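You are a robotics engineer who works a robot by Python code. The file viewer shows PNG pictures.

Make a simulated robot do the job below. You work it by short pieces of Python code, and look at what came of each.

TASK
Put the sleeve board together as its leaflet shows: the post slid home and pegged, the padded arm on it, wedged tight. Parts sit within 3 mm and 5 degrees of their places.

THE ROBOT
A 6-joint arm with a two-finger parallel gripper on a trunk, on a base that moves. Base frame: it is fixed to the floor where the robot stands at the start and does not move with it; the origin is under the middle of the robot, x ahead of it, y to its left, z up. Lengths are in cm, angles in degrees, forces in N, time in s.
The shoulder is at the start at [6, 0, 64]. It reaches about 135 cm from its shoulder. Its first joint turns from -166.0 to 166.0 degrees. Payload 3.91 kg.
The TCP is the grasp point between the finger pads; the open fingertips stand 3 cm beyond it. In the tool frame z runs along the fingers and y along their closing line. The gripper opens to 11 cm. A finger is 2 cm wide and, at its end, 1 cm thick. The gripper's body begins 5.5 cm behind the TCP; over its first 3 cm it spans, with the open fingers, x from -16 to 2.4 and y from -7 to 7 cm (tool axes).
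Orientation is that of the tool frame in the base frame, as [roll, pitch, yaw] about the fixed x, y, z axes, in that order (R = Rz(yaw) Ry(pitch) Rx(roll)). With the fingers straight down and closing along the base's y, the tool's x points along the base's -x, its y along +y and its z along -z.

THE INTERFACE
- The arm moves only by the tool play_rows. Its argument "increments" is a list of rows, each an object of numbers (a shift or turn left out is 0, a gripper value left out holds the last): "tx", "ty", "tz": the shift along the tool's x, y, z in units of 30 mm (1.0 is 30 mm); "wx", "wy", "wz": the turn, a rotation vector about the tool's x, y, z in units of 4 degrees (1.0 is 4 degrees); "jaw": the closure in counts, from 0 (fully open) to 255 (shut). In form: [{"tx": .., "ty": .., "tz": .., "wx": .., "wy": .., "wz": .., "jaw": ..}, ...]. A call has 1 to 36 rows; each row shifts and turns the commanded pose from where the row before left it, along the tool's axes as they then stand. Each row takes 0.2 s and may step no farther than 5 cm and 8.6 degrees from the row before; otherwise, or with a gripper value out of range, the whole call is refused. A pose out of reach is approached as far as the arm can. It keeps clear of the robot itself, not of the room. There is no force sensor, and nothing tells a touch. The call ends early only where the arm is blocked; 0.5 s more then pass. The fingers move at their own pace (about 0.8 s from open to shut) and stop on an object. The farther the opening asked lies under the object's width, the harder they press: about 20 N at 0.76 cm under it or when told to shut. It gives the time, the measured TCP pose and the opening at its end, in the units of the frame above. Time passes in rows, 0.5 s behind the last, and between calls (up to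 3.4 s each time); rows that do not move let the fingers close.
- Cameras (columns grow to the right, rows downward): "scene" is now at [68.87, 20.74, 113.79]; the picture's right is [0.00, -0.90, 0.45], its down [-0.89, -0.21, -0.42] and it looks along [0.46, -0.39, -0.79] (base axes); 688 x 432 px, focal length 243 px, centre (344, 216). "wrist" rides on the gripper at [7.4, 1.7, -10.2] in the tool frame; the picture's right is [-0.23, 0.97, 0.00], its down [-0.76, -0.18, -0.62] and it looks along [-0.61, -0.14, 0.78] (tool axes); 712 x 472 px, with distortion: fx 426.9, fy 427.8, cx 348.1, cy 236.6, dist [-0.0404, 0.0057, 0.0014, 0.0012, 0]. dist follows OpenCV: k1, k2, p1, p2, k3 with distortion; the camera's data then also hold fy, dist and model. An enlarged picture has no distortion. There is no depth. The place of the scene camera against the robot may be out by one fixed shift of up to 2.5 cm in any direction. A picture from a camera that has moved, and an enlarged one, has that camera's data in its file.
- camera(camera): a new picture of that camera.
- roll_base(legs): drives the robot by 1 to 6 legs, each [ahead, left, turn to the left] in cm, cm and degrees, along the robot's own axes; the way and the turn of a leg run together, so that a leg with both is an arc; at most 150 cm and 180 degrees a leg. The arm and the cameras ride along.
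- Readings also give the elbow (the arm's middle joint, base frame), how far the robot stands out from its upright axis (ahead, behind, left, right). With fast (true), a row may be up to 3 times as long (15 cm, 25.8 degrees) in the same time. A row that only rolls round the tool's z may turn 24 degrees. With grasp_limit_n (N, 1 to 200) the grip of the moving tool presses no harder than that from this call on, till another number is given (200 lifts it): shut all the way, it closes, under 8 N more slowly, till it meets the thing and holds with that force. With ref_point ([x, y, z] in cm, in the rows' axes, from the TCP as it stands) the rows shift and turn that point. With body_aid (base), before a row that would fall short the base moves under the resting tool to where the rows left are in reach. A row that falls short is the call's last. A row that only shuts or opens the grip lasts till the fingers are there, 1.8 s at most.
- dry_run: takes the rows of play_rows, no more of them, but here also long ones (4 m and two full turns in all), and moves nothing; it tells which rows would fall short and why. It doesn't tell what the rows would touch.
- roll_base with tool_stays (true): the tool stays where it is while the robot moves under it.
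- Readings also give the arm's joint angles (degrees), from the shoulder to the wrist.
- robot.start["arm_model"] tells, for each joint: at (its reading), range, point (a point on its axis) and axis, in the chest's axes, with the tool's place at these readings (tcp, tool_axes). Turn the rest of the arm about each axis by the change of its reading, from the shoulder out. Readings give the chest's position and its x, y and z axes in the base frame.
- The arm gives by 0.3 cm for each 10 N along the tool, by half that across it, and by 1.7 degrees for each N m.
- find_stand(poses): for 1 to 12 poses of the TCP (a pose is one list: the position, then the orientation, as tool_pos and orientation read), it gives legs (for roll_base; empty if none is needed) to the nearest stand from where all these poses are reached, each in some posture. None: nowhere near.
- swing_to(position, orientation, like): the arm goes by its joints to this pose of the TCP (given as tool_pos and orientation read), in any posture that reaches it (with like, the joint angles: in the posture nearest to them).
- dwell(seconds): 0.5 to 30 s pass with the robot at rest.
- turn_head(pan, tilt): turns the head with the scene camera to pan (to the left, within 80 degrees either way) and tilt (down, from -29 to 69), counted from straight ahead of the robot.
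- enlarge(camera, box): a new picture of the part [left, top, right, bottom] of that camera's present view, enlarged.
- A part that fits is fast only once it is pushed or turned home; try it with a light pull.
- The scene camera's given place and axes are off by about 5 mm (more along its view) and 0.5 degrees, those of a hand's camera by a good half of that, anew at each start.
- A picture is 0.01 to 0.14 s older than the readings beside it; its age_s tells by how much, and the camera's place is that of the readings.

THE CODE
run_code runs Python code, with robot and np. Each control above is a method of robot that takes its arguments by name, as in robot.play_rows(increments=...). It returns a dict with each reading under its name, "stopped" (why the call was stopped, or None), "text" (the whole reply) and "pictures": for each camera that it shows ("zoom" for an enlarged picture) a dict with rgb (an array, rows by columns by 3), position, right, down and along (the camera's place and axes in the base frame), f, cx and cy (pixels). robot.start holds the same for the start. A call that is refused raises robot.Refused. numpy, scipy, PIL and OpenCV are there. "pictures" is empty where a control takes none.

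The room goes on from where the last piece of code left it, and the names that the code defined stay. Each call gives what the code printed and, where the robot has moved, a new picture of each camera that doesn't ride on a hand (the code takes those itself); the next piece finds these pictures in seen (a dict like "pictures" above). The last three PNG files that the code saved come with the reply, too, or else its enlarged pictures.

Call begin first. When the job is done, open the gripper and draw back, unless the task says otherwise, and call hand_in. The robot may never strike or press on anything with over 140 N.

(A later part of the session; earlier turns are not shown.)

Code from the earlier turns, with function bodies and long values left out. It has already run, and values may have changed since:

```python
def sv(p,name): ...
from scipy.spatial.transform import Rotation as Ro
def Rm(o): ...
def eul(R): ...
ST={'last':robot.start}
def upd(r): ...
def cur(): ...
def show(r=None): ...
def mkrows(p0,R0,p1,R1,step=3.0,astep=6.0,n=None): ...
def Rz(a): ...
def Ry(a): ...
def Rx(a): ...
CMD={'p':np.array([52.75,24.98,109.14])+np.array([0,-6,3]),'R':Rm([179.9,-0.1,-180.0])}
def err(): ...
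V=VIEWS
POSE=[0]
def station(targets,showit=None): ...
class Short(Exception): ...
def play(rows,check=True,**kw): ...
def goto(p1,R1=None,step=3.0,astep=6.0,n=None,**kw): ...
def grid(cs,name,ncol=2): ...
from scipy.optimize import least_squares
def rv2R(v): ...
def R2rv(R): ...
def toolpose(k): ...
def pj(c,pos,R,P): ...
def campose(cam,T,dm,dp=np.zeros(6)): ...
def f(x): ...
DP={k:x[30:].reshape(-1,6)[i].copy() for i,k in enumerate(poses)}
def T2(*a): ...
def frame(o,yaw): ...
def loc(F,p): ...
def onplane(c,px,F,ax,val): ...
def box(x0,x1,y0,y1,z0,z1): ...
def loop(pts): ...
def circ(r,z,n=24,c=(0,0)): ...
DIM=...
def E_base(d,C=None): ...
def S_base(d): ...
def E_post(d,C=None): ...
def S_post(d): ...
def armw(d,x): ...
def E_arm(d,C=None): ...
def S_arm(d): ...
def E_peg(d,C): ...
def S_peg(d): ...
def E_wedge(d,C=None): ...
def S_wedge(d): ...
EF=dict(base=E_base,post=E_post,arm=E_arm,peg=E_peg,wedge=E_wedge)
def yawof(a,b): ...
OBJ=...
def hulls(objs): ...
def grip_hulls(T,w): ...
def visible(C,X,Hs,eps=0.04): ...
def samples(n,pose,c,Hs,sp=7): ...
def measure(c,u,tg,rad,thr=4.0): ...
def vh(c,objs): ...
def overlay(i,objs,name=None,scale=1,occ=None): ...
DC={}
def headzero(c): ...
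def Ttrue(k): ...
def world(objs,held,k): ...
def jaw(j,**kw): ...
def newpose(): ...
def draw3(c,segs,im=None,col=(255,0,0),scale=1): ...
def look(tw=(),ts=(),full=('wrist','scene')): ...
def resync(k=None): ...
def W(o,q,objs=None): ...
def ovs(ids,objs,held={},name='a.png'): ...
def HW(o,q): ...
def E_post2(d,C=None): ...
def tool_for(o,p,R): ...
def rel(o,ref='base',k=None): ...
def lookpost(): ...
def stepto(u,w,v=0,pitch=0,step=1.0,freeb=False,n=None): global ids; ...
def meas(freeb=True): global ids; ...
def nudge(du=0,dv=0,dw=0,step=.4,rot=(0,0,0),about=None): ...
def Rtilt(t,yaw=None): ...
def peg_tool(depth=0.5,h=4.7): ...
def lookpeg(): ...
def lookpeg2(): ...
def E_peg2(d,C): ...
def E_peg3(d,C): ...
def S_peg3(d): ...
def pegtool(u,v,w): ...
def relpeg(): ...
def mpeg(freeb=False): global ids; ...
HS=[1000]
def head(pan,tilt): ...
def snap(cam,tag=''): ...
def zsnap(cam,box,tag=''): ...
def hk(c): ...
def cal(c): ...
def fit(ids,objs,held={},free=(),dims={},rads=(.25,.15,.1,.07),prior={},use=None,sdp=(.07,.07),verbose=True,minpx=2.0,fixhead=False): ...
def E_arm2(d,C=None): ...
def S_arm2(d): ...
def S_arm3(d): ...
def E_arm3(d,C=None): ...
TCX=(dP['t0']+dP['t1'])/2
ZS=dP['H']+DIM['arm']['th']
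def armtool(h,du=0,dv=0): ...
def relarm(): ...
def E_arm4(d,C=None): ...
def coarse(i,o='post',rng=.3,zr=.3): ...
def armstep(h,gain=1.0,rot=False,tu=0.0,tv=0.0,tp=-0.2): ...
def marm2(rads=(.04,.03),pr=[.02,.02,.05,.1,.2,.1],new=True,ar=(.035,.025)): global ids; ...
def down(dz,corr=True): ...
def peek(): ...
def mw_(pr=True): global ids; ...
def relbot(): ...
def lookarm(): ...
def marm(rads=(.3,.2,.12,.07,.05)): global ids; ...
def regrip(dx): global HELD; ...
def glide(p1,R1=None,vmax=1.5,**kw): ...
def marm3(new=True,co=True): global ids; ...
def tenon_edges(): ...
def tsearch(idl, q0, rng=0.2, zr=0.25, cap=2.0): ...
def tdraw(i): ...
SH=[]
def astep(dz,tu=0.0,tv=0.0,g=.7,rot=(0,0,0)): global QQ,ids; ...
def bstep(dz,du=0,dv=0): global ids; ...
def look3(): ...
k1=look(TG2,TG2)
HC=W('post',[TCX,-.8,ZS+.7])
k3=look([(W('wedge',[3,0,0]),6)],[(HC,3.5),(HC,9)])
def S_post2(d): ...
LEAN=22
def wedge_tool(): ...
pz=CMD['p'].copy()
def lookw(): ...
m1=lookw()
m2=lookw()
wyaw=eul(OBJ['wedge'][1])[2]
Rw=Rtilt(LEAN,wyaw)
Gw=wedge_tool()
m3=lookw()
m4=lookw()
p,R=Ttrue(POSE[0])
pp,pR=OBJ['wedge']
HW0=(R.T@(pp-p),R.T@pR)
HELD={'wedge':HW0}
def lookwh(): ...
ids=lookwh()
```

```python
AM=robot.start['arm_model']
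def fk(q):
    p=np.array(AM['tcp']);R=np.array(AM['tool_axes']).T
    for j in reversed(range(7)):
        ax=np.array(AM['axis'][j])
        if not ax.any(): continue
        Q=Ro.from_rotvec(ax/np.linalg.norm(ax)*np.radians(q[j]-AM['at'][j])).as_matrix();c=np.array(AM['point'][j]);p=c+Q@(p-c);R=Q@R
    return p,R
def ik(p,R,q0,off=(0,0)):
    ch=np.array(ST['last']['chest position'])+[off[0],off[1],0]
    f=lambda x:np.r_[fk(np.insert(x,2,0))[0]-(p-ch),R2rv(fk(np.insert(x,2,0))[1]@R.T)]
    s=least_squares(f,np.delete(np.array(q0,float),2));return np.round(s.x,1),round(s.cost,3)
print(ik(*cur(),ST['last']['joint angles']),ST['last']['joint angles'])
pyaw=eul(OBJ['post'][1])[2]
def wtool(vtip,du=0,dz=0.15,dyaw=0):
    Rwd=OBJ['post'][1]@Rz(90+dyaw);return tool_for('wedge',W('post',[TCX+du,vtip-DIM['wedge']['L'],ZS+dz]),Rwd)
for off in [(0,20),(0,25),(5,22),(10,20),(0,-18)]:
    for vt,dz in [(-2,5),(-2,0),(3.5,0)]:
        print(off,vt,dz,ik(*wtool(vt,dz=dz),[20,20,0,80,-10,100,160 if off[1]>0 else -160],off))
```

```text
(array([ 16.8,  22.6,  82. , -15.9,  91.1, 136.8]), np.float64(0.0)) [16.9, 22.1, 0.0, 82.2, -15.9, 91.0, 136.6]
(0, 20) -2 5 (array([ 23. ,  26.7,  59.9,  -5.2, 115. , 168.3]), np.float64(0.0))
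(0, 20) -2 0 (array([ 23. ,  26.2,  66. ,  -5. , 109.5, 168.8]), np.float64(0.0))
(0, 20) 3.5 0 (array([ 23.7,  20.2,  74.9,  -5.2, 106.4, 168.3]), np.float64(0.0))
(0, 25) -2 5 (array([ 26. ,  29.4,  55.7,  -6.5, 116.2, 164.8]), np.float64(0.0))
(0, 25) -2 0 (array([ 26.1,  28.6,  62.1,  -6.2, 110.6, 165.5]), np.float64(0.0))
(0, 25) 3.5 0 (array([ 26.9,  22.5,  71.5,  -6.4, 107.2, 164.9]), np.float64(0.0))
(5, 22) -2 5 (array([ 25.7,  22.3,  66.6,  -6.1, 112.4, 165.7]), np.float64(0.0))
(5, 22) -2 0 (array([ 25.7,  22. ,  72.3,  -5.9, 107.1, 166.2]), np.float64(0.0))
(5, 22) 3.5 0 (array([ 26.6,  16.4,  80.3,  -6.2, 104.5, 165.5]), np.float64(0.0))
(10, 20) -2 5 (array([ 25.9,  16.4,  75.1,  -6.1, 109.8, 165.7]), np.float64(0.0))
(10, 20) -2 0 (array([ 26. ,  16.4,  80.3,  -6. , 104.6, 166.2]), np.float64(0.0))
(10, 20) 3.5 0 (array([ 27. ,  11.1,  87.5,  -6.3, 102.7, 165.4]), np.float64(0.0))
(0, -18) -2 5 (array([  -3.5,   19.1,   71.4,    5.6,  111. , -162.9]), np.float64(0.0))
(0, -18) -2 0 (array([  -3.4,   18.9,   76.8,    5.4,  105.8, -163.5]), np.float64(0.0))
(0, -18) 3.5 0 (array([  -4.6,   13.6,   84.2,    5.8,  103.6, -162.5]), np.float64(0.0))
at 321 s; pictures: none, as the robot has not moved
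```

```python
goto(CMD['p']+[0,-1,10],Rw,step=2);goto([69,-34,109],Rtilt(3,wyaw),step=2.5,astep=4);show()
r=upd(robot.roll_base(legs=[[10,22,0]]));print(r['text'])
ids=lookwh();resync()
TGA=[(W('arm',[0,0,1]),7)]
n1=look(TGA,TGA)
ovs(n1,OBJ,HELD)
```

```text
t 324.6 pos [68.93, -34.11, 108.87] ori [-179.9, 3.0, 28.3] w 1.31 J [27.8, 12.7, 0.0, 72.8, -2.5, 96.0, 123.6] stop None
clock: 326.6
tool_pos: [78.69, -12.27, 108.9]
orientation: [-179.9, 3.0, 28.4]
width: 1.31
joint angles: [27.8, 12.6, 0.0, 72.9, -2.6, 96.0, 123.6]
elbow: [31.29, 13.43, 120.61]
robot x, y, heading: [9.8, 21.69, 0.1]
stands out: [79.2, 30.5, 30.5, 42.3]
chest position: [15.89, 21.65, 63.85]
chest axes: [[1.0, 0.0013, -0.0037], [-0.0013, 1.0, 0.0014], [0.0037, -0.0014, 1.0]]
head pan, tilt: [0.0, 24.0]
resync [ 9.695 21.749 -0.124] [0.024 0.043 0.086]
at 327 s; pictures: scene, a.png
```

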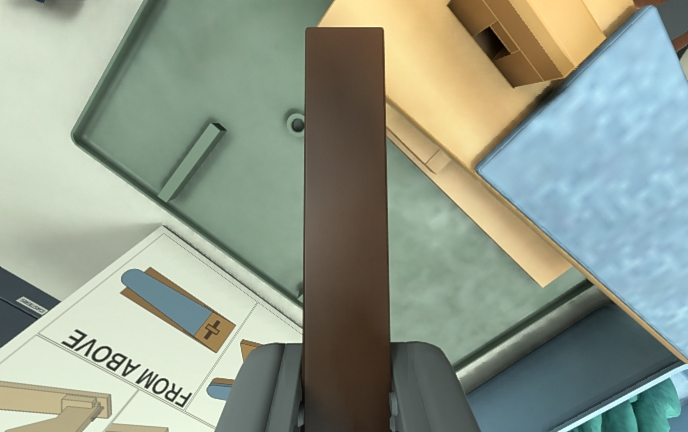

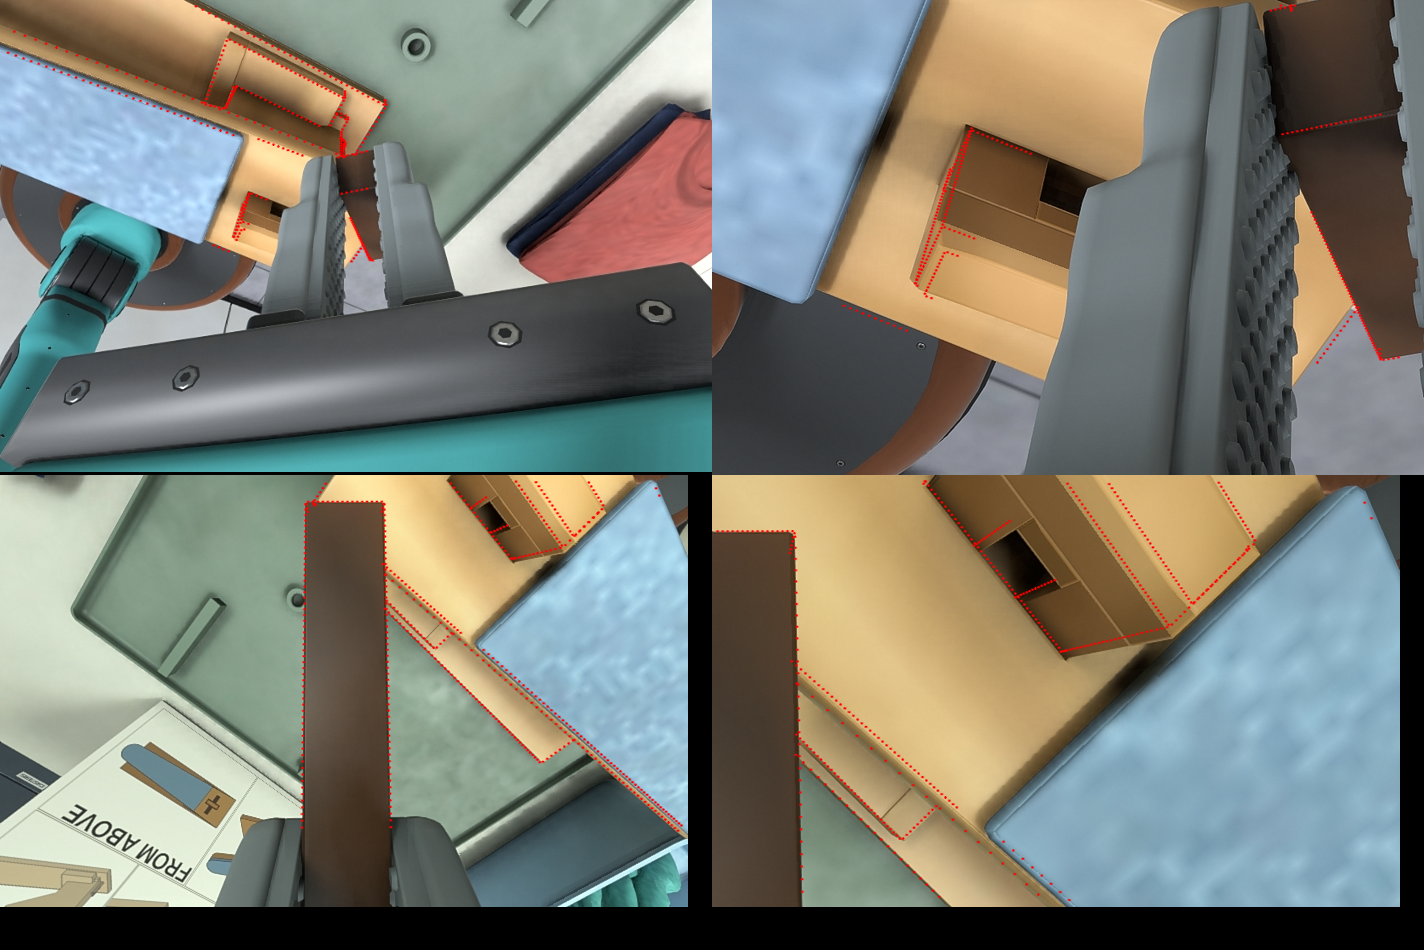

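```python
OBJ['base']=(np.array([66.611,-14.43,81.97]),Rz(77.06));OBJ['post']=(W('base',[0.62,0,0.0]),Rz(77.4));OBJ['arm']=(W('post',[TCX,0,ZS]),Rz(77.5))
p1,R1=wtool(-4,dz=5)
goto(p1+[0,0,3],Rtilt(12,167.4),step=2,astep=5);n2=look(TGA,TGA)
goto(p1,R1,step=1.5,astep=3);show();n3=look(TGA,TGA)
goto(*wtool(-3,dz=1.5),step=1.2);show();n4=look(TGA,TGA)
PRI=dict(base=[.3,.3,.1,.1,.1,.3],post=[.3,.3,.1,.1,.1,.4],arm=[.3,.3,.1,.2,.2,.5])
fit(n1+n2+n3+n4,OBJ,HELD,free=['base','post','arm'],prior=PRI,rads=(.3,.2,.12,.08,.05),fixhead=True);resync()
print(rel('post'),rel('arm','post'),rel('wedge','post'))
ovs(n4,OBJ,HELD)
```

```text
Traceback (most recent call last):
  File "code94", line 4, in <module>
    goto(p1+[0,0,3],Rtilt(12,167.4),step=2,astep=5);n2=look(TGA,TGA)
    ~~~~^^^^^^^^^^^^^^^^^^^^^^^^^^^^^^^^^^^^^^^^^^^
  File "code14", line 22, in goto
    r=play(rows,**kw)
  File "code14", line 9, in play
    if 'every row is in reach' not in d['text']: raise Short('DRY '+d['text']+(' (after %d rows were played)'%i))
                                                 ^^^^^^^^^^^^^^^^^^^^^^^^^^^^^^^^^^^^^^^^^^^^^^^^^^^^^^^^^^^^^^^^
Short: DRY would fall short: row 9 (row 9: the arm would meet the robot's body; short by 0.2 cm and 5.0 degrees; no clear posture reaches the last pose from here; it does with the base 10.0 cm ahead and 0.0 to the left; it does with the tool turned by [8.0, -13.0, -2.0] degrees about the base axes; with body_aid the robot looks for a place from which the rows are in reach) (after 0 rows were played)
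at 327 s; pictures: scene
```

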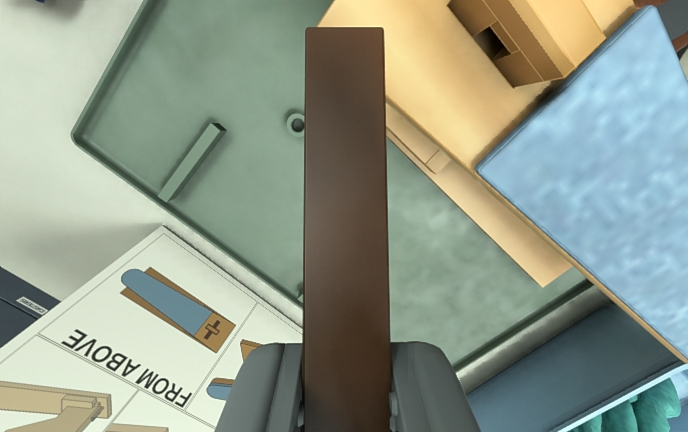

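```python
def dry(path):
    p,R=CMD['p'],CMD['R'];rows=[]
    for p1,R1 in path: rows+=mkrows(p,R,p1,R1,step=3,astep=6);p,R=p1,R1
    return len(rows),robot.dry_run(increments=rows[:36])['text'][:330]
J=ST['last']['joint angles']
for vt,dz in [(-4,5),(-4,2),(-2,1),(-1,0),(3.5,0)]:
    p1,R1=wtool(vt,dz=dz);print(vt,dz,ik(p1,R1,J)[0],dry([(p1,CMD['R']),(p1,R1)]))
p1,R1=wtool(-2,dz=1)
for off in [(10,0),(15,0),(15,10),(10,20),(20,0),(20,15),(15,30)]: print(off,ik(p1,R1,J,off)[0])
```

```text
-4 5 [ 26.8  19.9  70.1  -6.1 111.6 164.6] (10, "would fall short: row 9, 10 (row 9: the arm would meet the robot's body; short by 0.0 cm and 6.0 degrees; no clear posture reaches the last pose from here; it does with the base 14.1 cm ahead and 14.1 to the left; it does with the tool turned by [-3.0, -15.0, 0.0] degrees about the base axes; with body_aid the robot looks for a ")
-4 2 [ 26.8  19.8  73.5  -6.  108.4 164.9] (11, "would fall short: row 11 (row 11: the arm would meet the robot's body; short by 0.0 cm and 6.0 degrees; no clear posture reaches the last pose from here; it does with the base 20.0 cm ahead and 0.0 to the left; it does with the tool turned by [7.0, -12.0, -4.0] degrees about the base axes; with body_aid the robot looks for a pla")
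-2 1 [ 27.2  17.7  77.5  -6.1 106.5 164.8] (12, "would fall short: row 12 (row 12: the arm would meet the robot's body; short by 0.0 cm and 6.0 degrees; no clear posture reaches the last pose from here; it does with the base 10.0 cm ahead and 0.0 to the left; it does with the tool turned by [7.0, -12.0, -4.0] degrees about the base axes; with body_aid the robot looks for a pla")
-1 0 [ 27.4  16.7  79.9  -6.1 105.  164.7] (12, "would fall short: row 12 (row 12: the arm would meet the robot's body; short by 0.0 cm and 4.0 degrees; no clear posture reaches the last pose from here; it does with the base 10.0 cm ahead and 0.0 to the left; it does with the tool turned by [7.0, -12.0, -4.0] degrees about the base axes; with body_aid the robot looks for a pla")
3.5 0 [ 28.3  12.4  85.8  -6.4 103.4 164. ] (13, 'every row is in reach')
(10, 0) [ 31.    8.9  89.1  -7.4 103.2 161.2]
(15, 0) [ 33.3   4.8  94.1  -8.2 102.  159.1]
(15, 10) [ 40.1  10.6  86.9 -10.7 102.2 152. ]
(10, 20) [ 43.2  21.3  72.3 -12.  105.5 148. ]
(20, 0) [ 35.9   0.9  98.6  -9.2 101.1 156.5]
(20, 15) [ 45.9  10.4  87.2 -12.6 101.  146.3]
(15, 30) [ 50.5  25.6  65.7 -14.4 106.  140.2]
at 327 s; pictures: scene
```

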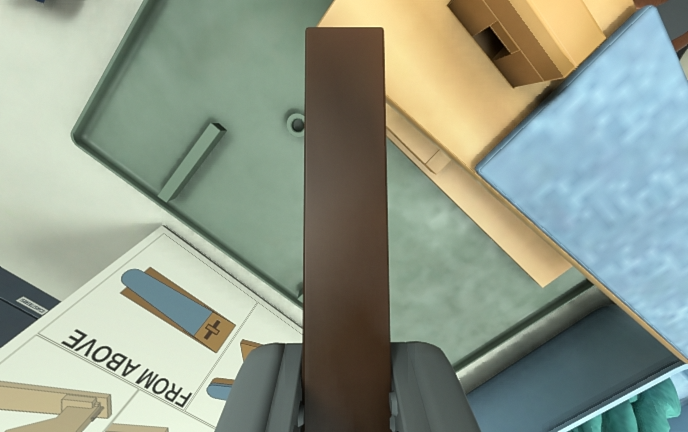

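```python
goto([63,-22,109],step=2.5)
r=upd(robot.roll_base(legs=[[16,10,0]]));print(r['text'])
ids=lookwh();resync()
J=ST['last']['joint angles']
for vt,dz in [(-4,5),(-4,3),(-3,2),(-2,1),(-1,0),(3.5,0)]:
    p1,R1=wtool(vt,dz=dz);print(vt,dz,ik(p1,R1,J)[0],dry([(p1,CMD['R']),(p1,R1)]))
```

```text
clock: 330.5
tool_pos: [78.96, -12.16, 109.15]
orientation: [-179.9, 3.1, 28.4]
width: 1.31
joint angles: [42.1, 5.2, 0.0, 82.1, -2.9, 93.5, 109.4]
elbow: [39.09, 24.9, 122.5]
robot x, y, heading: [25.55, 31.57, 0.5]
stands out: [63.5, 30.5, 30.5, 52.1]
chest position: [32.0, 31.56, 64.04]
chest axes: [[1.0, 0.0023, -0.0029], [-0.0023, 1.0, 0.0017], [0.0029, -0.0017, 1.0]]
head pan, tilt: [0.0, 24.0]
resync [15.96   9.887  0.146] [-0.035  0.046  0.031]
-4 5 [ 39.9  11.5  81.9 -10.8 106.4 151.4] (10, 'every row is in reach')
-4 3 [ 39.9  11.5  84.  -10.7 104.3 151.8] (11, 'every row is in reach')
-3 2 [ 40.2  10.6  86.2 -10.8 103.  151.7] (11, 'every row is in reach')
-2 1 [ 40.6   9.8  88.3 -10.9 101.7 151.6] (12, 'every row is in reach')
-1 0 [ 41.    9.   90.3 -10.9 100.4 151.4] (12, 'every row is in reach')
3.5 0 [ 42.9   5.2  94.9 -11.6  99.2 149.7] (13, 'every row is in reach')
at 330 s; pictures: scene, 938_zoom.png, 940_zoom.png
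```

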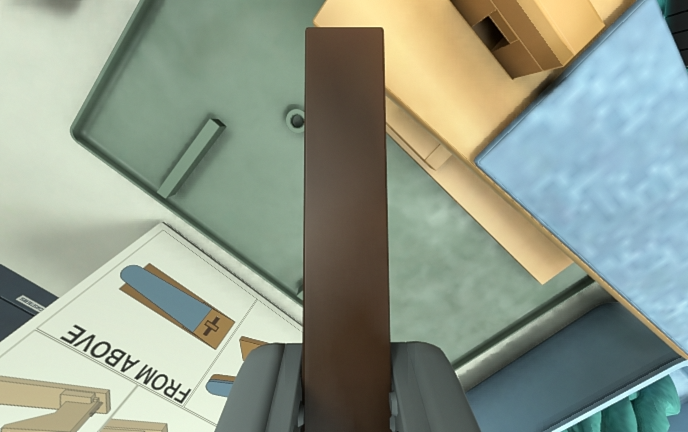

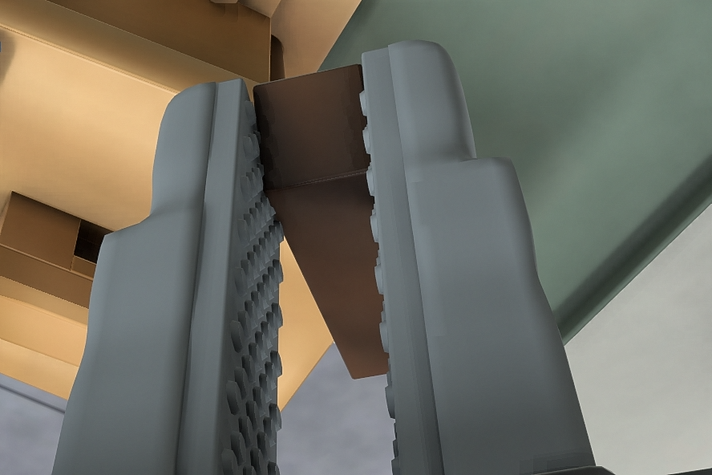

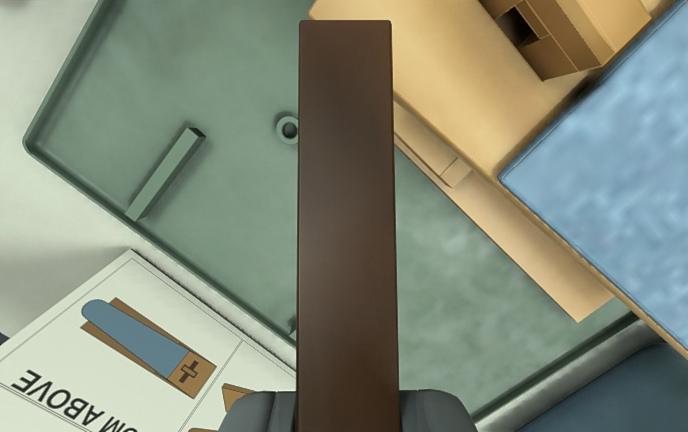

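```python
n1=look(TGA,TGA)
p1,R1=wtool(-4,dz=4.5)
goto(p1+[0,0,3],Rtilt(12,167.4),step=2,astep=5);n2=look(TGA,TGA)
goto(p1,R1,step=1.5,astep=3);show();n3=look(TGA,TGA)
goto(*wtool(-3,dz=1.5),step=1.2);show();n4=look(TGA,TGA)
PRI=dict(base=[.3,.3,.1,.1,.1,.3],post=[.3,.3,.1,.1,.1,.4],arm=[.3,.3,.1,.2,.2,.5])
fit(n1+n2+n3+n4,OBJ,HELD,free=['base','post','arm'],prior=PRI,rads=(.3,.2,.12,.08,.05),fixhead=True);resync()
print(rel('post'),rel('arm','post'),rel('wedge','post'))
ovs(n4,OBJ,HELD)
```

```text
t 334.1 pos [78.82, -12.46, 103.43] ori [179.5, 22.3, -12.8] w 1.31 J [40.1, 11.1, 0.0, 82.3, -10.8, 105.9, 151.5] stop None
t 335.2 pos [77.81, -12.3, 100.28] ori [179.4, 22.2, -12.7] w 1.31 J [40.5, 10.3, 0.0, 86.6, -10.8, 102.4, 151.8] stop None
base n 952 mad mm 0.12 [ 66.659 -14.238  81.948] [-0.01  -0.044 76.903] sd [0.022 0.007 0.024 0.037 0.06  0.04 ]
post n 535 mad mm 0.19 [ 66.83  -13.714  82.126] [ 0.283  0.498 77.488] sd [0.023 0.009 0.022 0.037 0.04  0.066]
peg n 75 mad mm 0.44 [ 66.567 -14.31   80.816] [1.427 0.129 0.002] sd 
arm n 1192 mad mm 0.17 [67.787 -9.931 95.744] [ 0.244  0.463 77.52 ] sd [0.022 0.008 0.022 0.046 0.068 0.039]
wedge n 851 mad mm 0.06 [0.732 0.023 3.208] [ 179.719  -22.339 -179.884] sd 
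resync [ 0.013  0.263 -0.019] [-0.145 -0.237 -0.199]
(array([ 0.549, -0.048,  0.177]), array([0.294, 0.543, 0.585])) (array([ 3.782, -0.047, 13.652]), array([-0.039, -0.035,  0.032])) (array([ 3.783, -9.755, 15.001]), array([-0.41 ,  0.543, 89.712]))
at 335 s; pictures: scene, a.png
```

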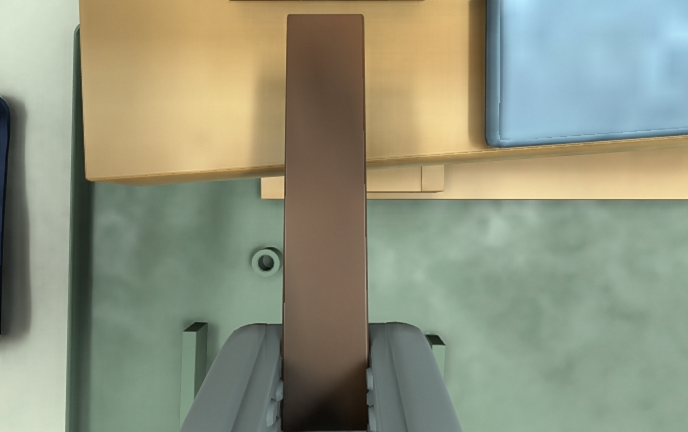

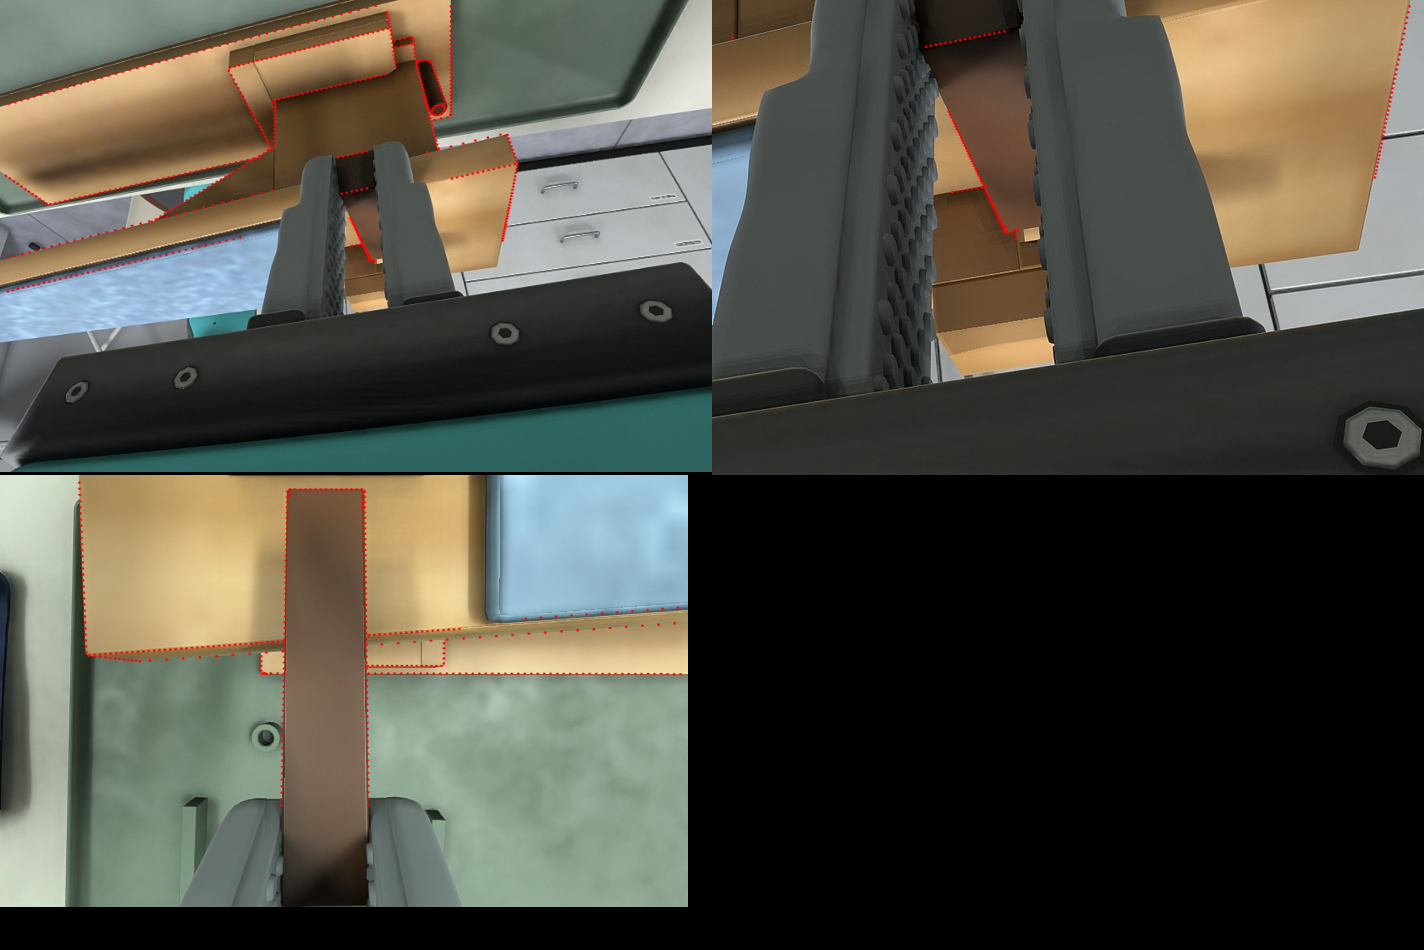

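```python
_E3=E_post2
def E_post3(d,C=None):
    H,tw=d['H'],d['tw'];return _E3(d)+[((d['h0'],-tw,H+3.12),(d['h1'],-tw,H+3.12)),((d['t0'],-tw,H+3.69),(d['t1'],-tw,H+3.69)),((d['t0'],tw,H+3.69),(d['t1'],tw,H+3.69))]
EF['post']=E_post3
def relw():
    q,e=rel('wedge','post');tip=q+Rm(e)@[DIM['wedge']['L'],0,0];return q-[TCX,0,ZS],tip-[TCX,0,ZS],e-[0,0,90]
def mwd(free=(),rads=(.12,.08,.05,.03)):
    global ids
    P=W('post',[TCX,-.8,ZS+.7]);ids=look([(P,5)],[(P,2.5)])
    fit(ids,OBJ,HELD,free=['wedge']+list(free),use=['wedge','post','arm'],prior=dict(wedge=[.02,.02,.02,.2,.3,.2],post=[.1,.1,.03,.05,.05,.2],arm=[.1,.1,.03,.1,.1,.2]),rads=rads,fixhead=True,verbose=False,sdp=(.1,.07))
    print('held',HELD['wedge'][0],eul(HELD['wedge'][1]),'DP',DP[POSE[0]],'\nthick end, tip, angles',*relw())
goto(*wtool(-1.6,dz=.5),step=.5);mwd();resync()
goto(*wtool(-1.2,dz=.28),step=.2);show();mwd()
ovs(ids,OBJ,HELD)
```

```text
held [0.726 0.023 3.219] [ 179.687  -22.266 -179.866] DP [-0.013  0.157 -0.059  0.016 -0.188 -0.073] 
thick end, tip, angles [-0.012 -8.448  0.43 ] [-0.035 -1.541  0.444] [-0.086 -0.116  0.193]
resync [-0.049 -0.003 -0.062] [0.07 0.03 0.21]
t 337.2 pos [76.26, -12.03, 99.1] ori [179.1, 22.9, -12.5] w 1.31 J [41.0, 9.1, 0.0, 89.3, -11.6, 101.1, 151.2] stop None
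held [0.719 0.017 3.21 ] [ 179.756  -22.389 -179.993] DP [ 0.016  0.051  0.094  0.028 -0.182 -0.03 ] 
thick end, tip, angles [-0.182 -8.127  0.278] [-0.221 -1.22   0.277] [0.033 0.007 0.322]
at 337 s; pictures: scene, a.png
```

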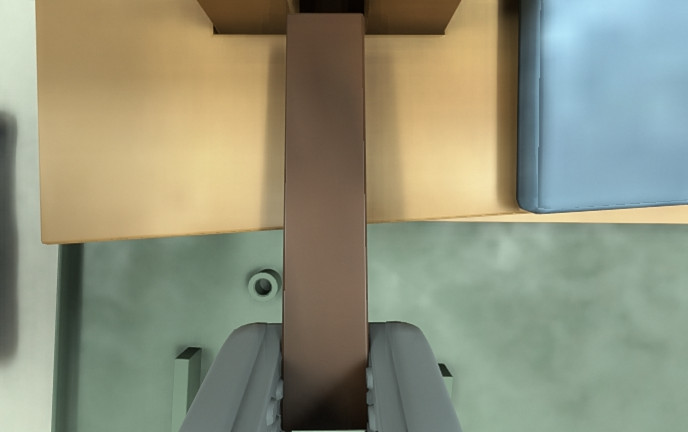

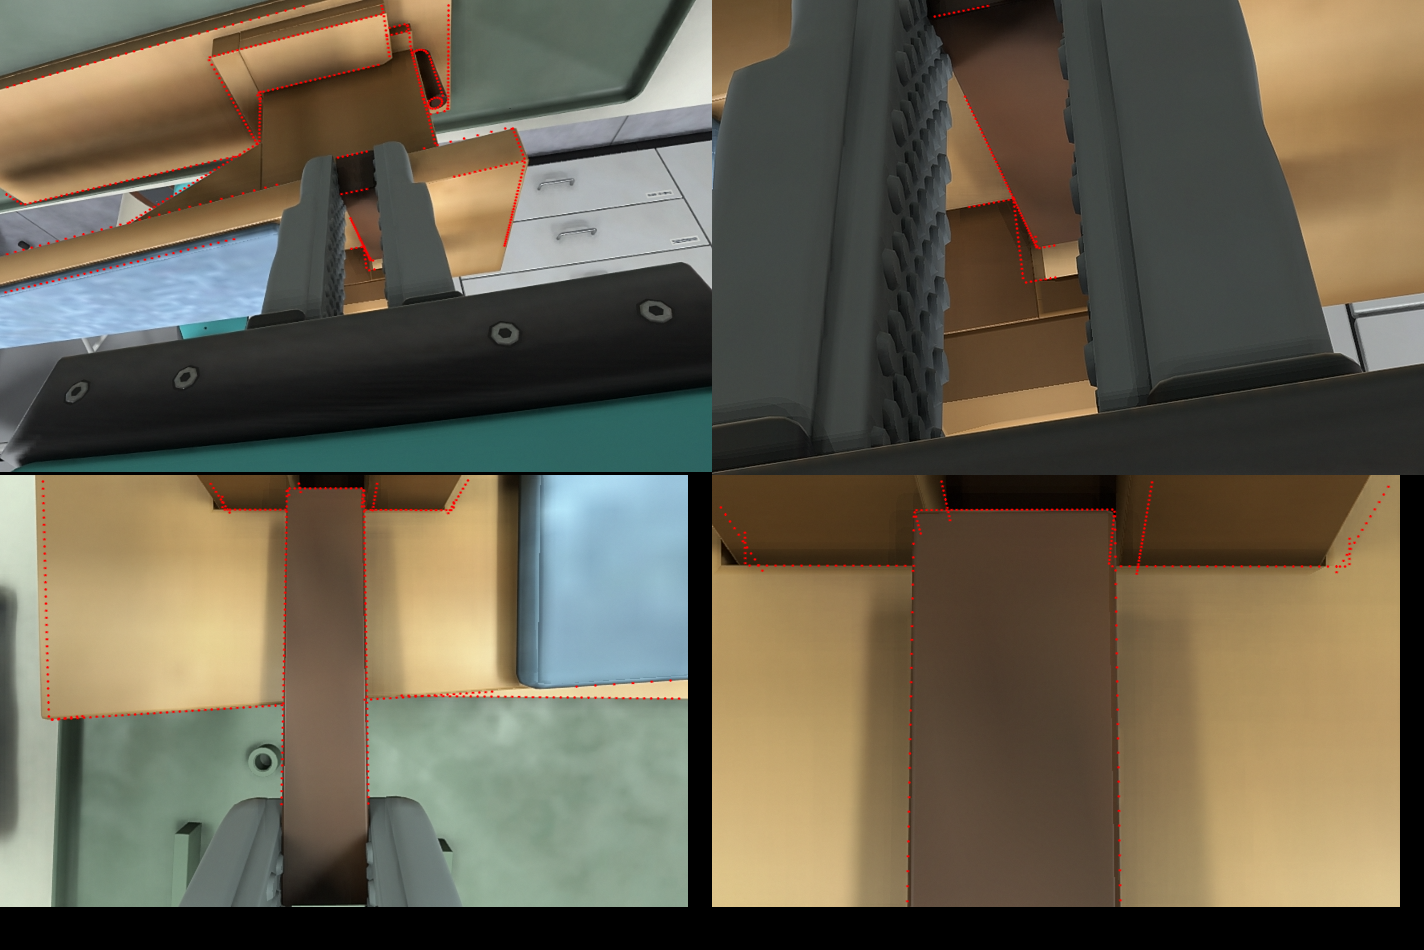

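```python
U=OBJ['post'][1][:,0]
for o in('post','arm','base','peg'): OBJ[o]=(OBJ[o][0]-0.17*U,OBJ[o][1])
for k in (POSE[0]-1,): DP[k][:3]-=0.17*U
def mwd(free=(),rads=(.2,.12,.07,.04,.03),new=True):
    global ids
    P=W('post',[TCX,-.8,ZS+.7])
    if new: ids=look([(P,5)],[(P,2.5)])
    fit(ids,OBJ,HELD,free=['wedge'],use=['wedge'],prior=dict(wedge=[.02,.02,.02,.2,.3,.2]),rads=(.06,.03),fixhead=True,verbose=False)
    fit(ids,OBJ,HELD,free=list(free),use=['post','arm'],prior=dict(post=[.1,.1,.03,.05,.05,.2],arm=[.1,.1,.03,.1,.1,.2]),rads=rads,fixhead=True,verbose=False,sdp=(.1,.07))
    print('held',HELD['wedge'][0],eul(HELD['wedge'][1]),'DP',DP[POSE[0]],'\nthick end, tip, angles',*relw())
mwd(new=False,rads=(.08,.05,.03))
ovs(ids[1:],OBJ,HELD)
```

```text
held [0.721 0.017 3.206] [ 179.727  -22.404 -179.972] DP [ 0.015  0.066  0.098 -0.025 -0.21  -0.017] 
thick end, tip, angles [-0.    -8.129  0.285] [-0.038 -1.222  0.278] [0.058 0.059 0.314]
at 337 s; pictures: a.png
```

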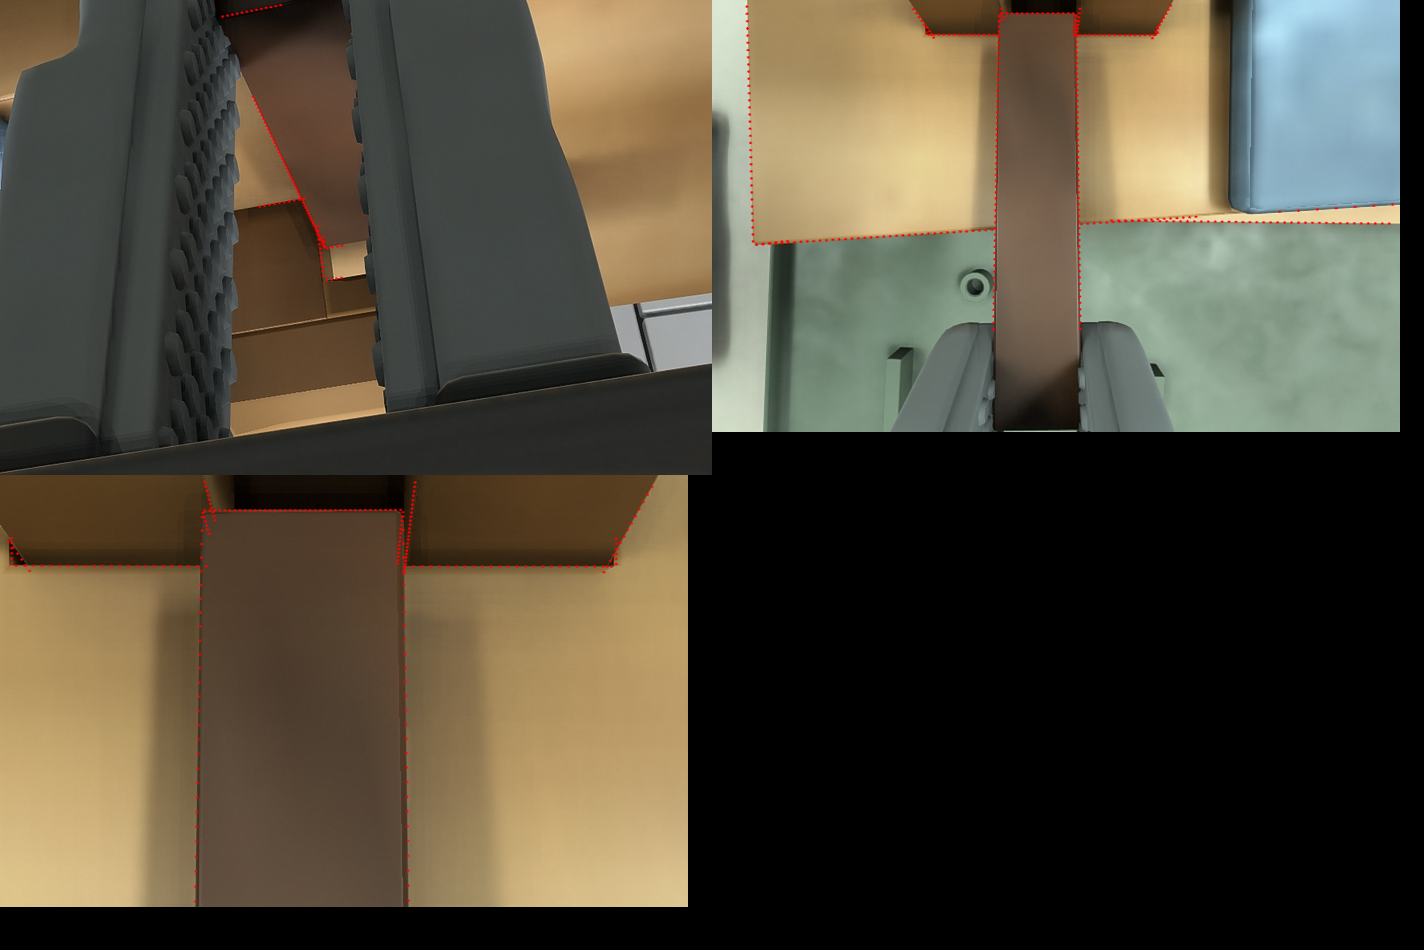

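```python
def pnudge(du,dv,dw,step=.2):
    goto(CMD['p']+OBJ['post'][1]@np.array([du,dv,dw],float),step=step)
def wstep(v,z,g=.6):
    a,t,e=relw();uc=np.interp(0,[a[1],t[1]],[a[0],t[0]]);zc=np.interp(0,[a[1],t[1]],[a[2],t[2]])
    pnudge(-uc*g,v-t[1],(z-zc)*.8);mwd(rads=(.12,.07,.04,.03));SH.append(overlay(ids[-1],world(OBJ,HELD,POSE[0])))
wstep(-1.0,.2);wstep(-.3,.2)
ovs(ids[1:],OBJ,HELD)
```

```text
held [0.726 0.014 3.222] [179.795 -22.279 179.964] DP [ 0.041  0.004 -0.024 -0.031 -0.258 -0.012] 
thick end, tip, angles [-0.006 -7.949  0.234] [-0.047 -1.043  0.245] [ 0.077 -0.085  0.343]
held [0.724 0.015 3.223] [179.724 -22.082 179.977] DP [ 0.002  0.074  0.034 -0.094 -0.217 -0.074] 
thick end, tip, angles [ 0.003 -7.253  0.203] [-0.031 -0.346  0.242] [-0.053 -0.32   0.28 ]
at 339 s; pictures: scene, a.png
```

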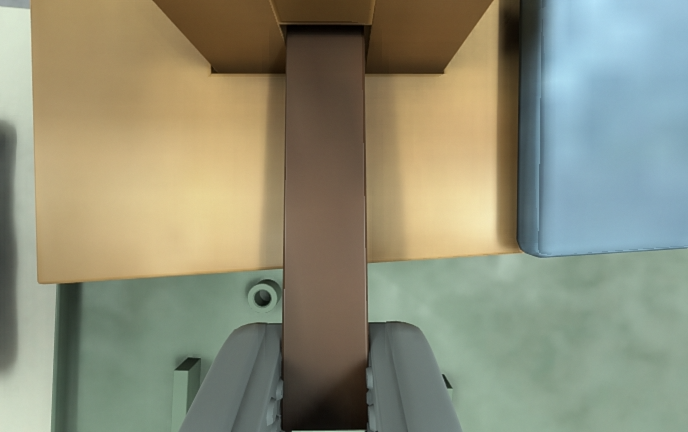

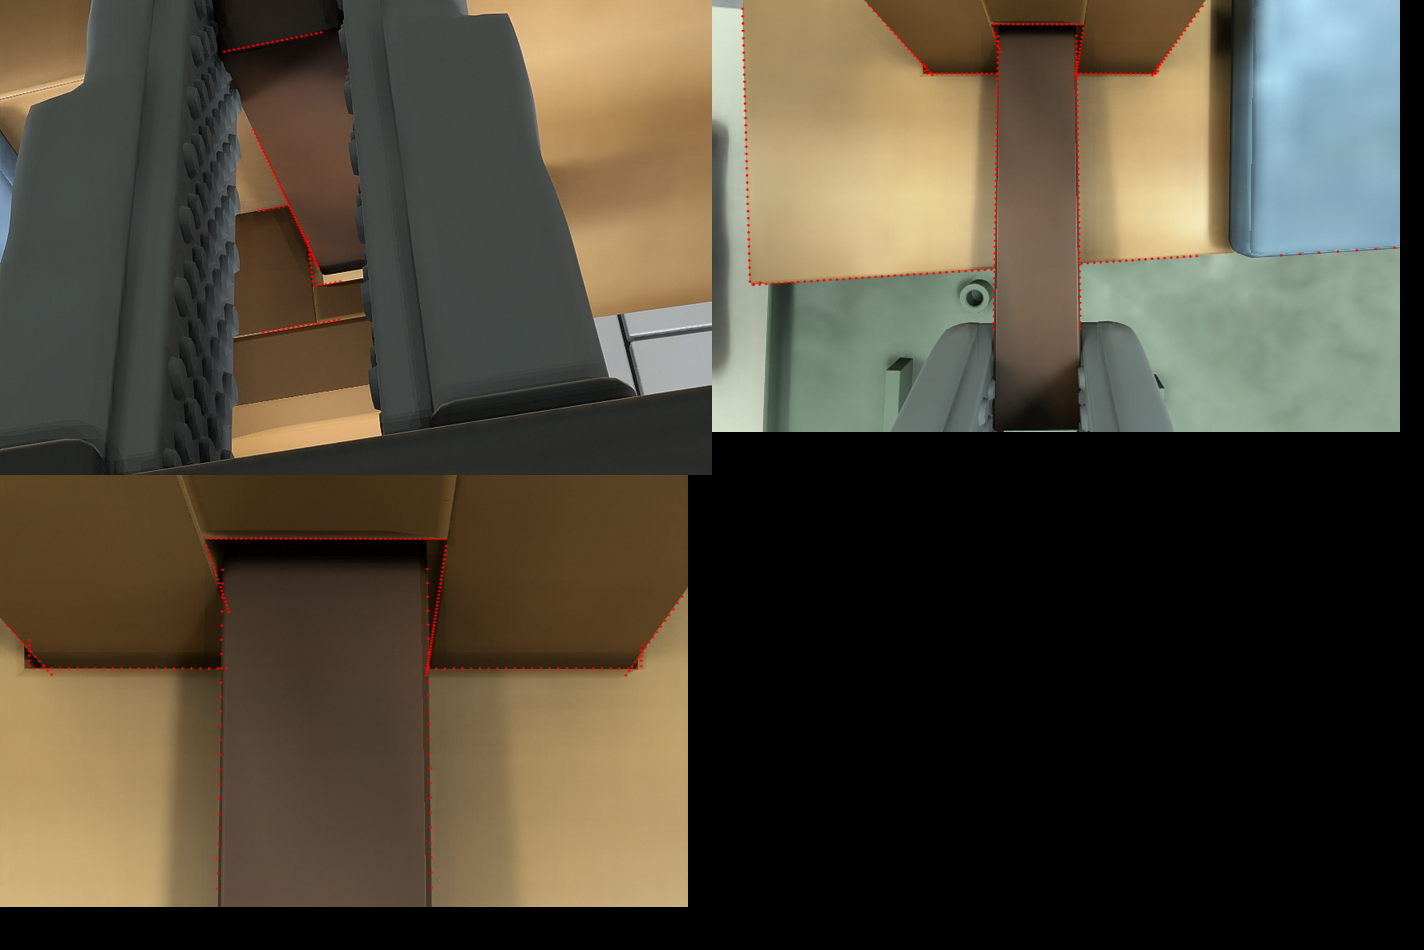

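```python
wstep(1.2,.14);wstep(2.3,.07);wstep(3.0,.03)
ovs(ids,OBJ,HELD)
```

```text
held [0.714 0.009 3.235] [179.652 -22.266 179.972] DP [ 0.001  0.031  0.061 -0.071 -0.238 -0.111] 
thick end, tip, angles [ 0.066 -5.681  0.082] [0.031 1.225 0.092] [-0.116 -0.085  0.291]
held [0.722 0.002 3.253] [179.608 -22.496 179.974] DP [ 0.034 -0.017  0.057 -0.028 -0.229 -0.047] 
thick end, tip, angles [ 0.019 -4.745  0.063] [-0.024  2.162  0.042] [-0.084  0.172  0.359]
held [ 0.712 -0.006  3.26 ] [179.6   -22.426 179.845] DP [-0.06  -0.015 -0.004 -0.084 -0.102 -0.067] 
thick end, tip, angles [ 0.015 -3.806  0.043] [-0.034  3.101  0.046] [-0.171 -0.019  0.408]
at 344 s; pictures: scene, a.png
```

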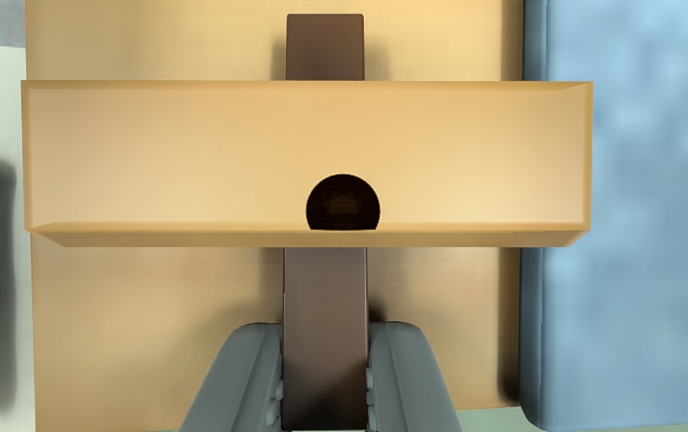

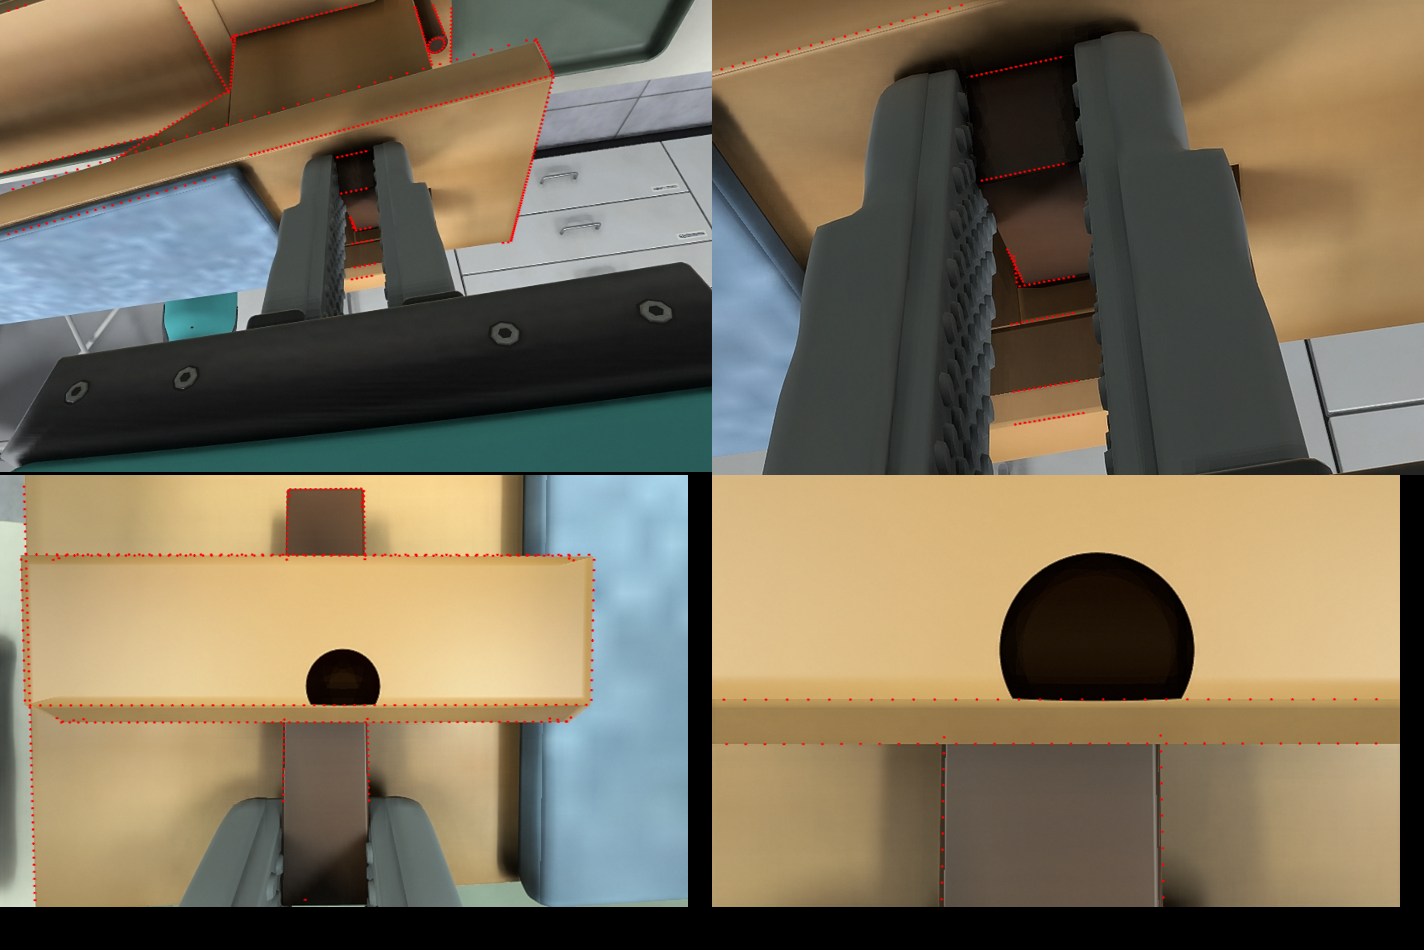

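```python
pnudge(0,.4,-.03,step=.1);mwd(rads=(.15,.07,.04,.03))
OBJ['wedge']=world({},HELD,POSE[0])['wedge'];HELD={}
jaw(205);jaw(190);show()
pnudge(0,-.5,1.5,step=.5);pnudge(0,-1.5,3.5,step=1)
TGW=[(W('arm',[0,0,1]),6)]
o1=look(TGW,TGW)
fit(o1,OBJ,free=['wedge','post','arm'],use=['wedge','post','arm','base'],prior=dict(wedge=[.2,.2,.05,.3,.3,.5],post=[.1,.1,.03,.2,.1,.2],arm=[.1,.1,.03,.2,.1,.2]),rads=(.15,.08,.05,.03),fixhead=True);resync()
print(*relw())
ovs(o1,OBJ)
```

```text
held [ 0.711 -0.011  3.261] [179.614 -22.448 179.738] DP [-0.007  0.054  0.024 -0.052 -0.134 -0.041] 
thick end, tip, angles [ 0.005 -3.504  0.037] [-0.062  3.402  0.037] [-0.145  0.001  0.554]
t 346.5 pos [71.57, -10.84, 98.92] ori [179.2, 23.0, -12.4] w 2.79 J [42.9, 5.1, 0.0, 94.5, -12.1, 99.6, 149.5] stop None
wedge n 391 mad mm 0.08 [ 71.181 -10.825  95.743] [ -0.08   -0.044 167.868] sd [0.017 0.016 0.017 0.148 0.091 0.058]
post n 726 mad mm 0.12 [ 66.828 -13.901  82.139] [ 0.437  0.529 77.63 ] sd [0.023 0.017 0.017 0.06  0.066 0.071]
arm n 457 mad mm 0.16 [ 67.788 -10.09   95.744] [ 0.219  0.675 77.69 ] sd [0.017 0.016 0.017 0.065 0.065 0.054]
base n 30 mad mm 0.09 [ 66.622 -14.403  81.95 ] [-0.01  -0.044 76.903] sd 
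resync [ 0.327 -0.217 -0.166] [0.2   0.336 0.182]
[ 0.014 -3.488  0.071] [-0.015  3.418  0.023] [-0.607  0.396  0.238]
at 349 s; pictures: scene, a.png
```

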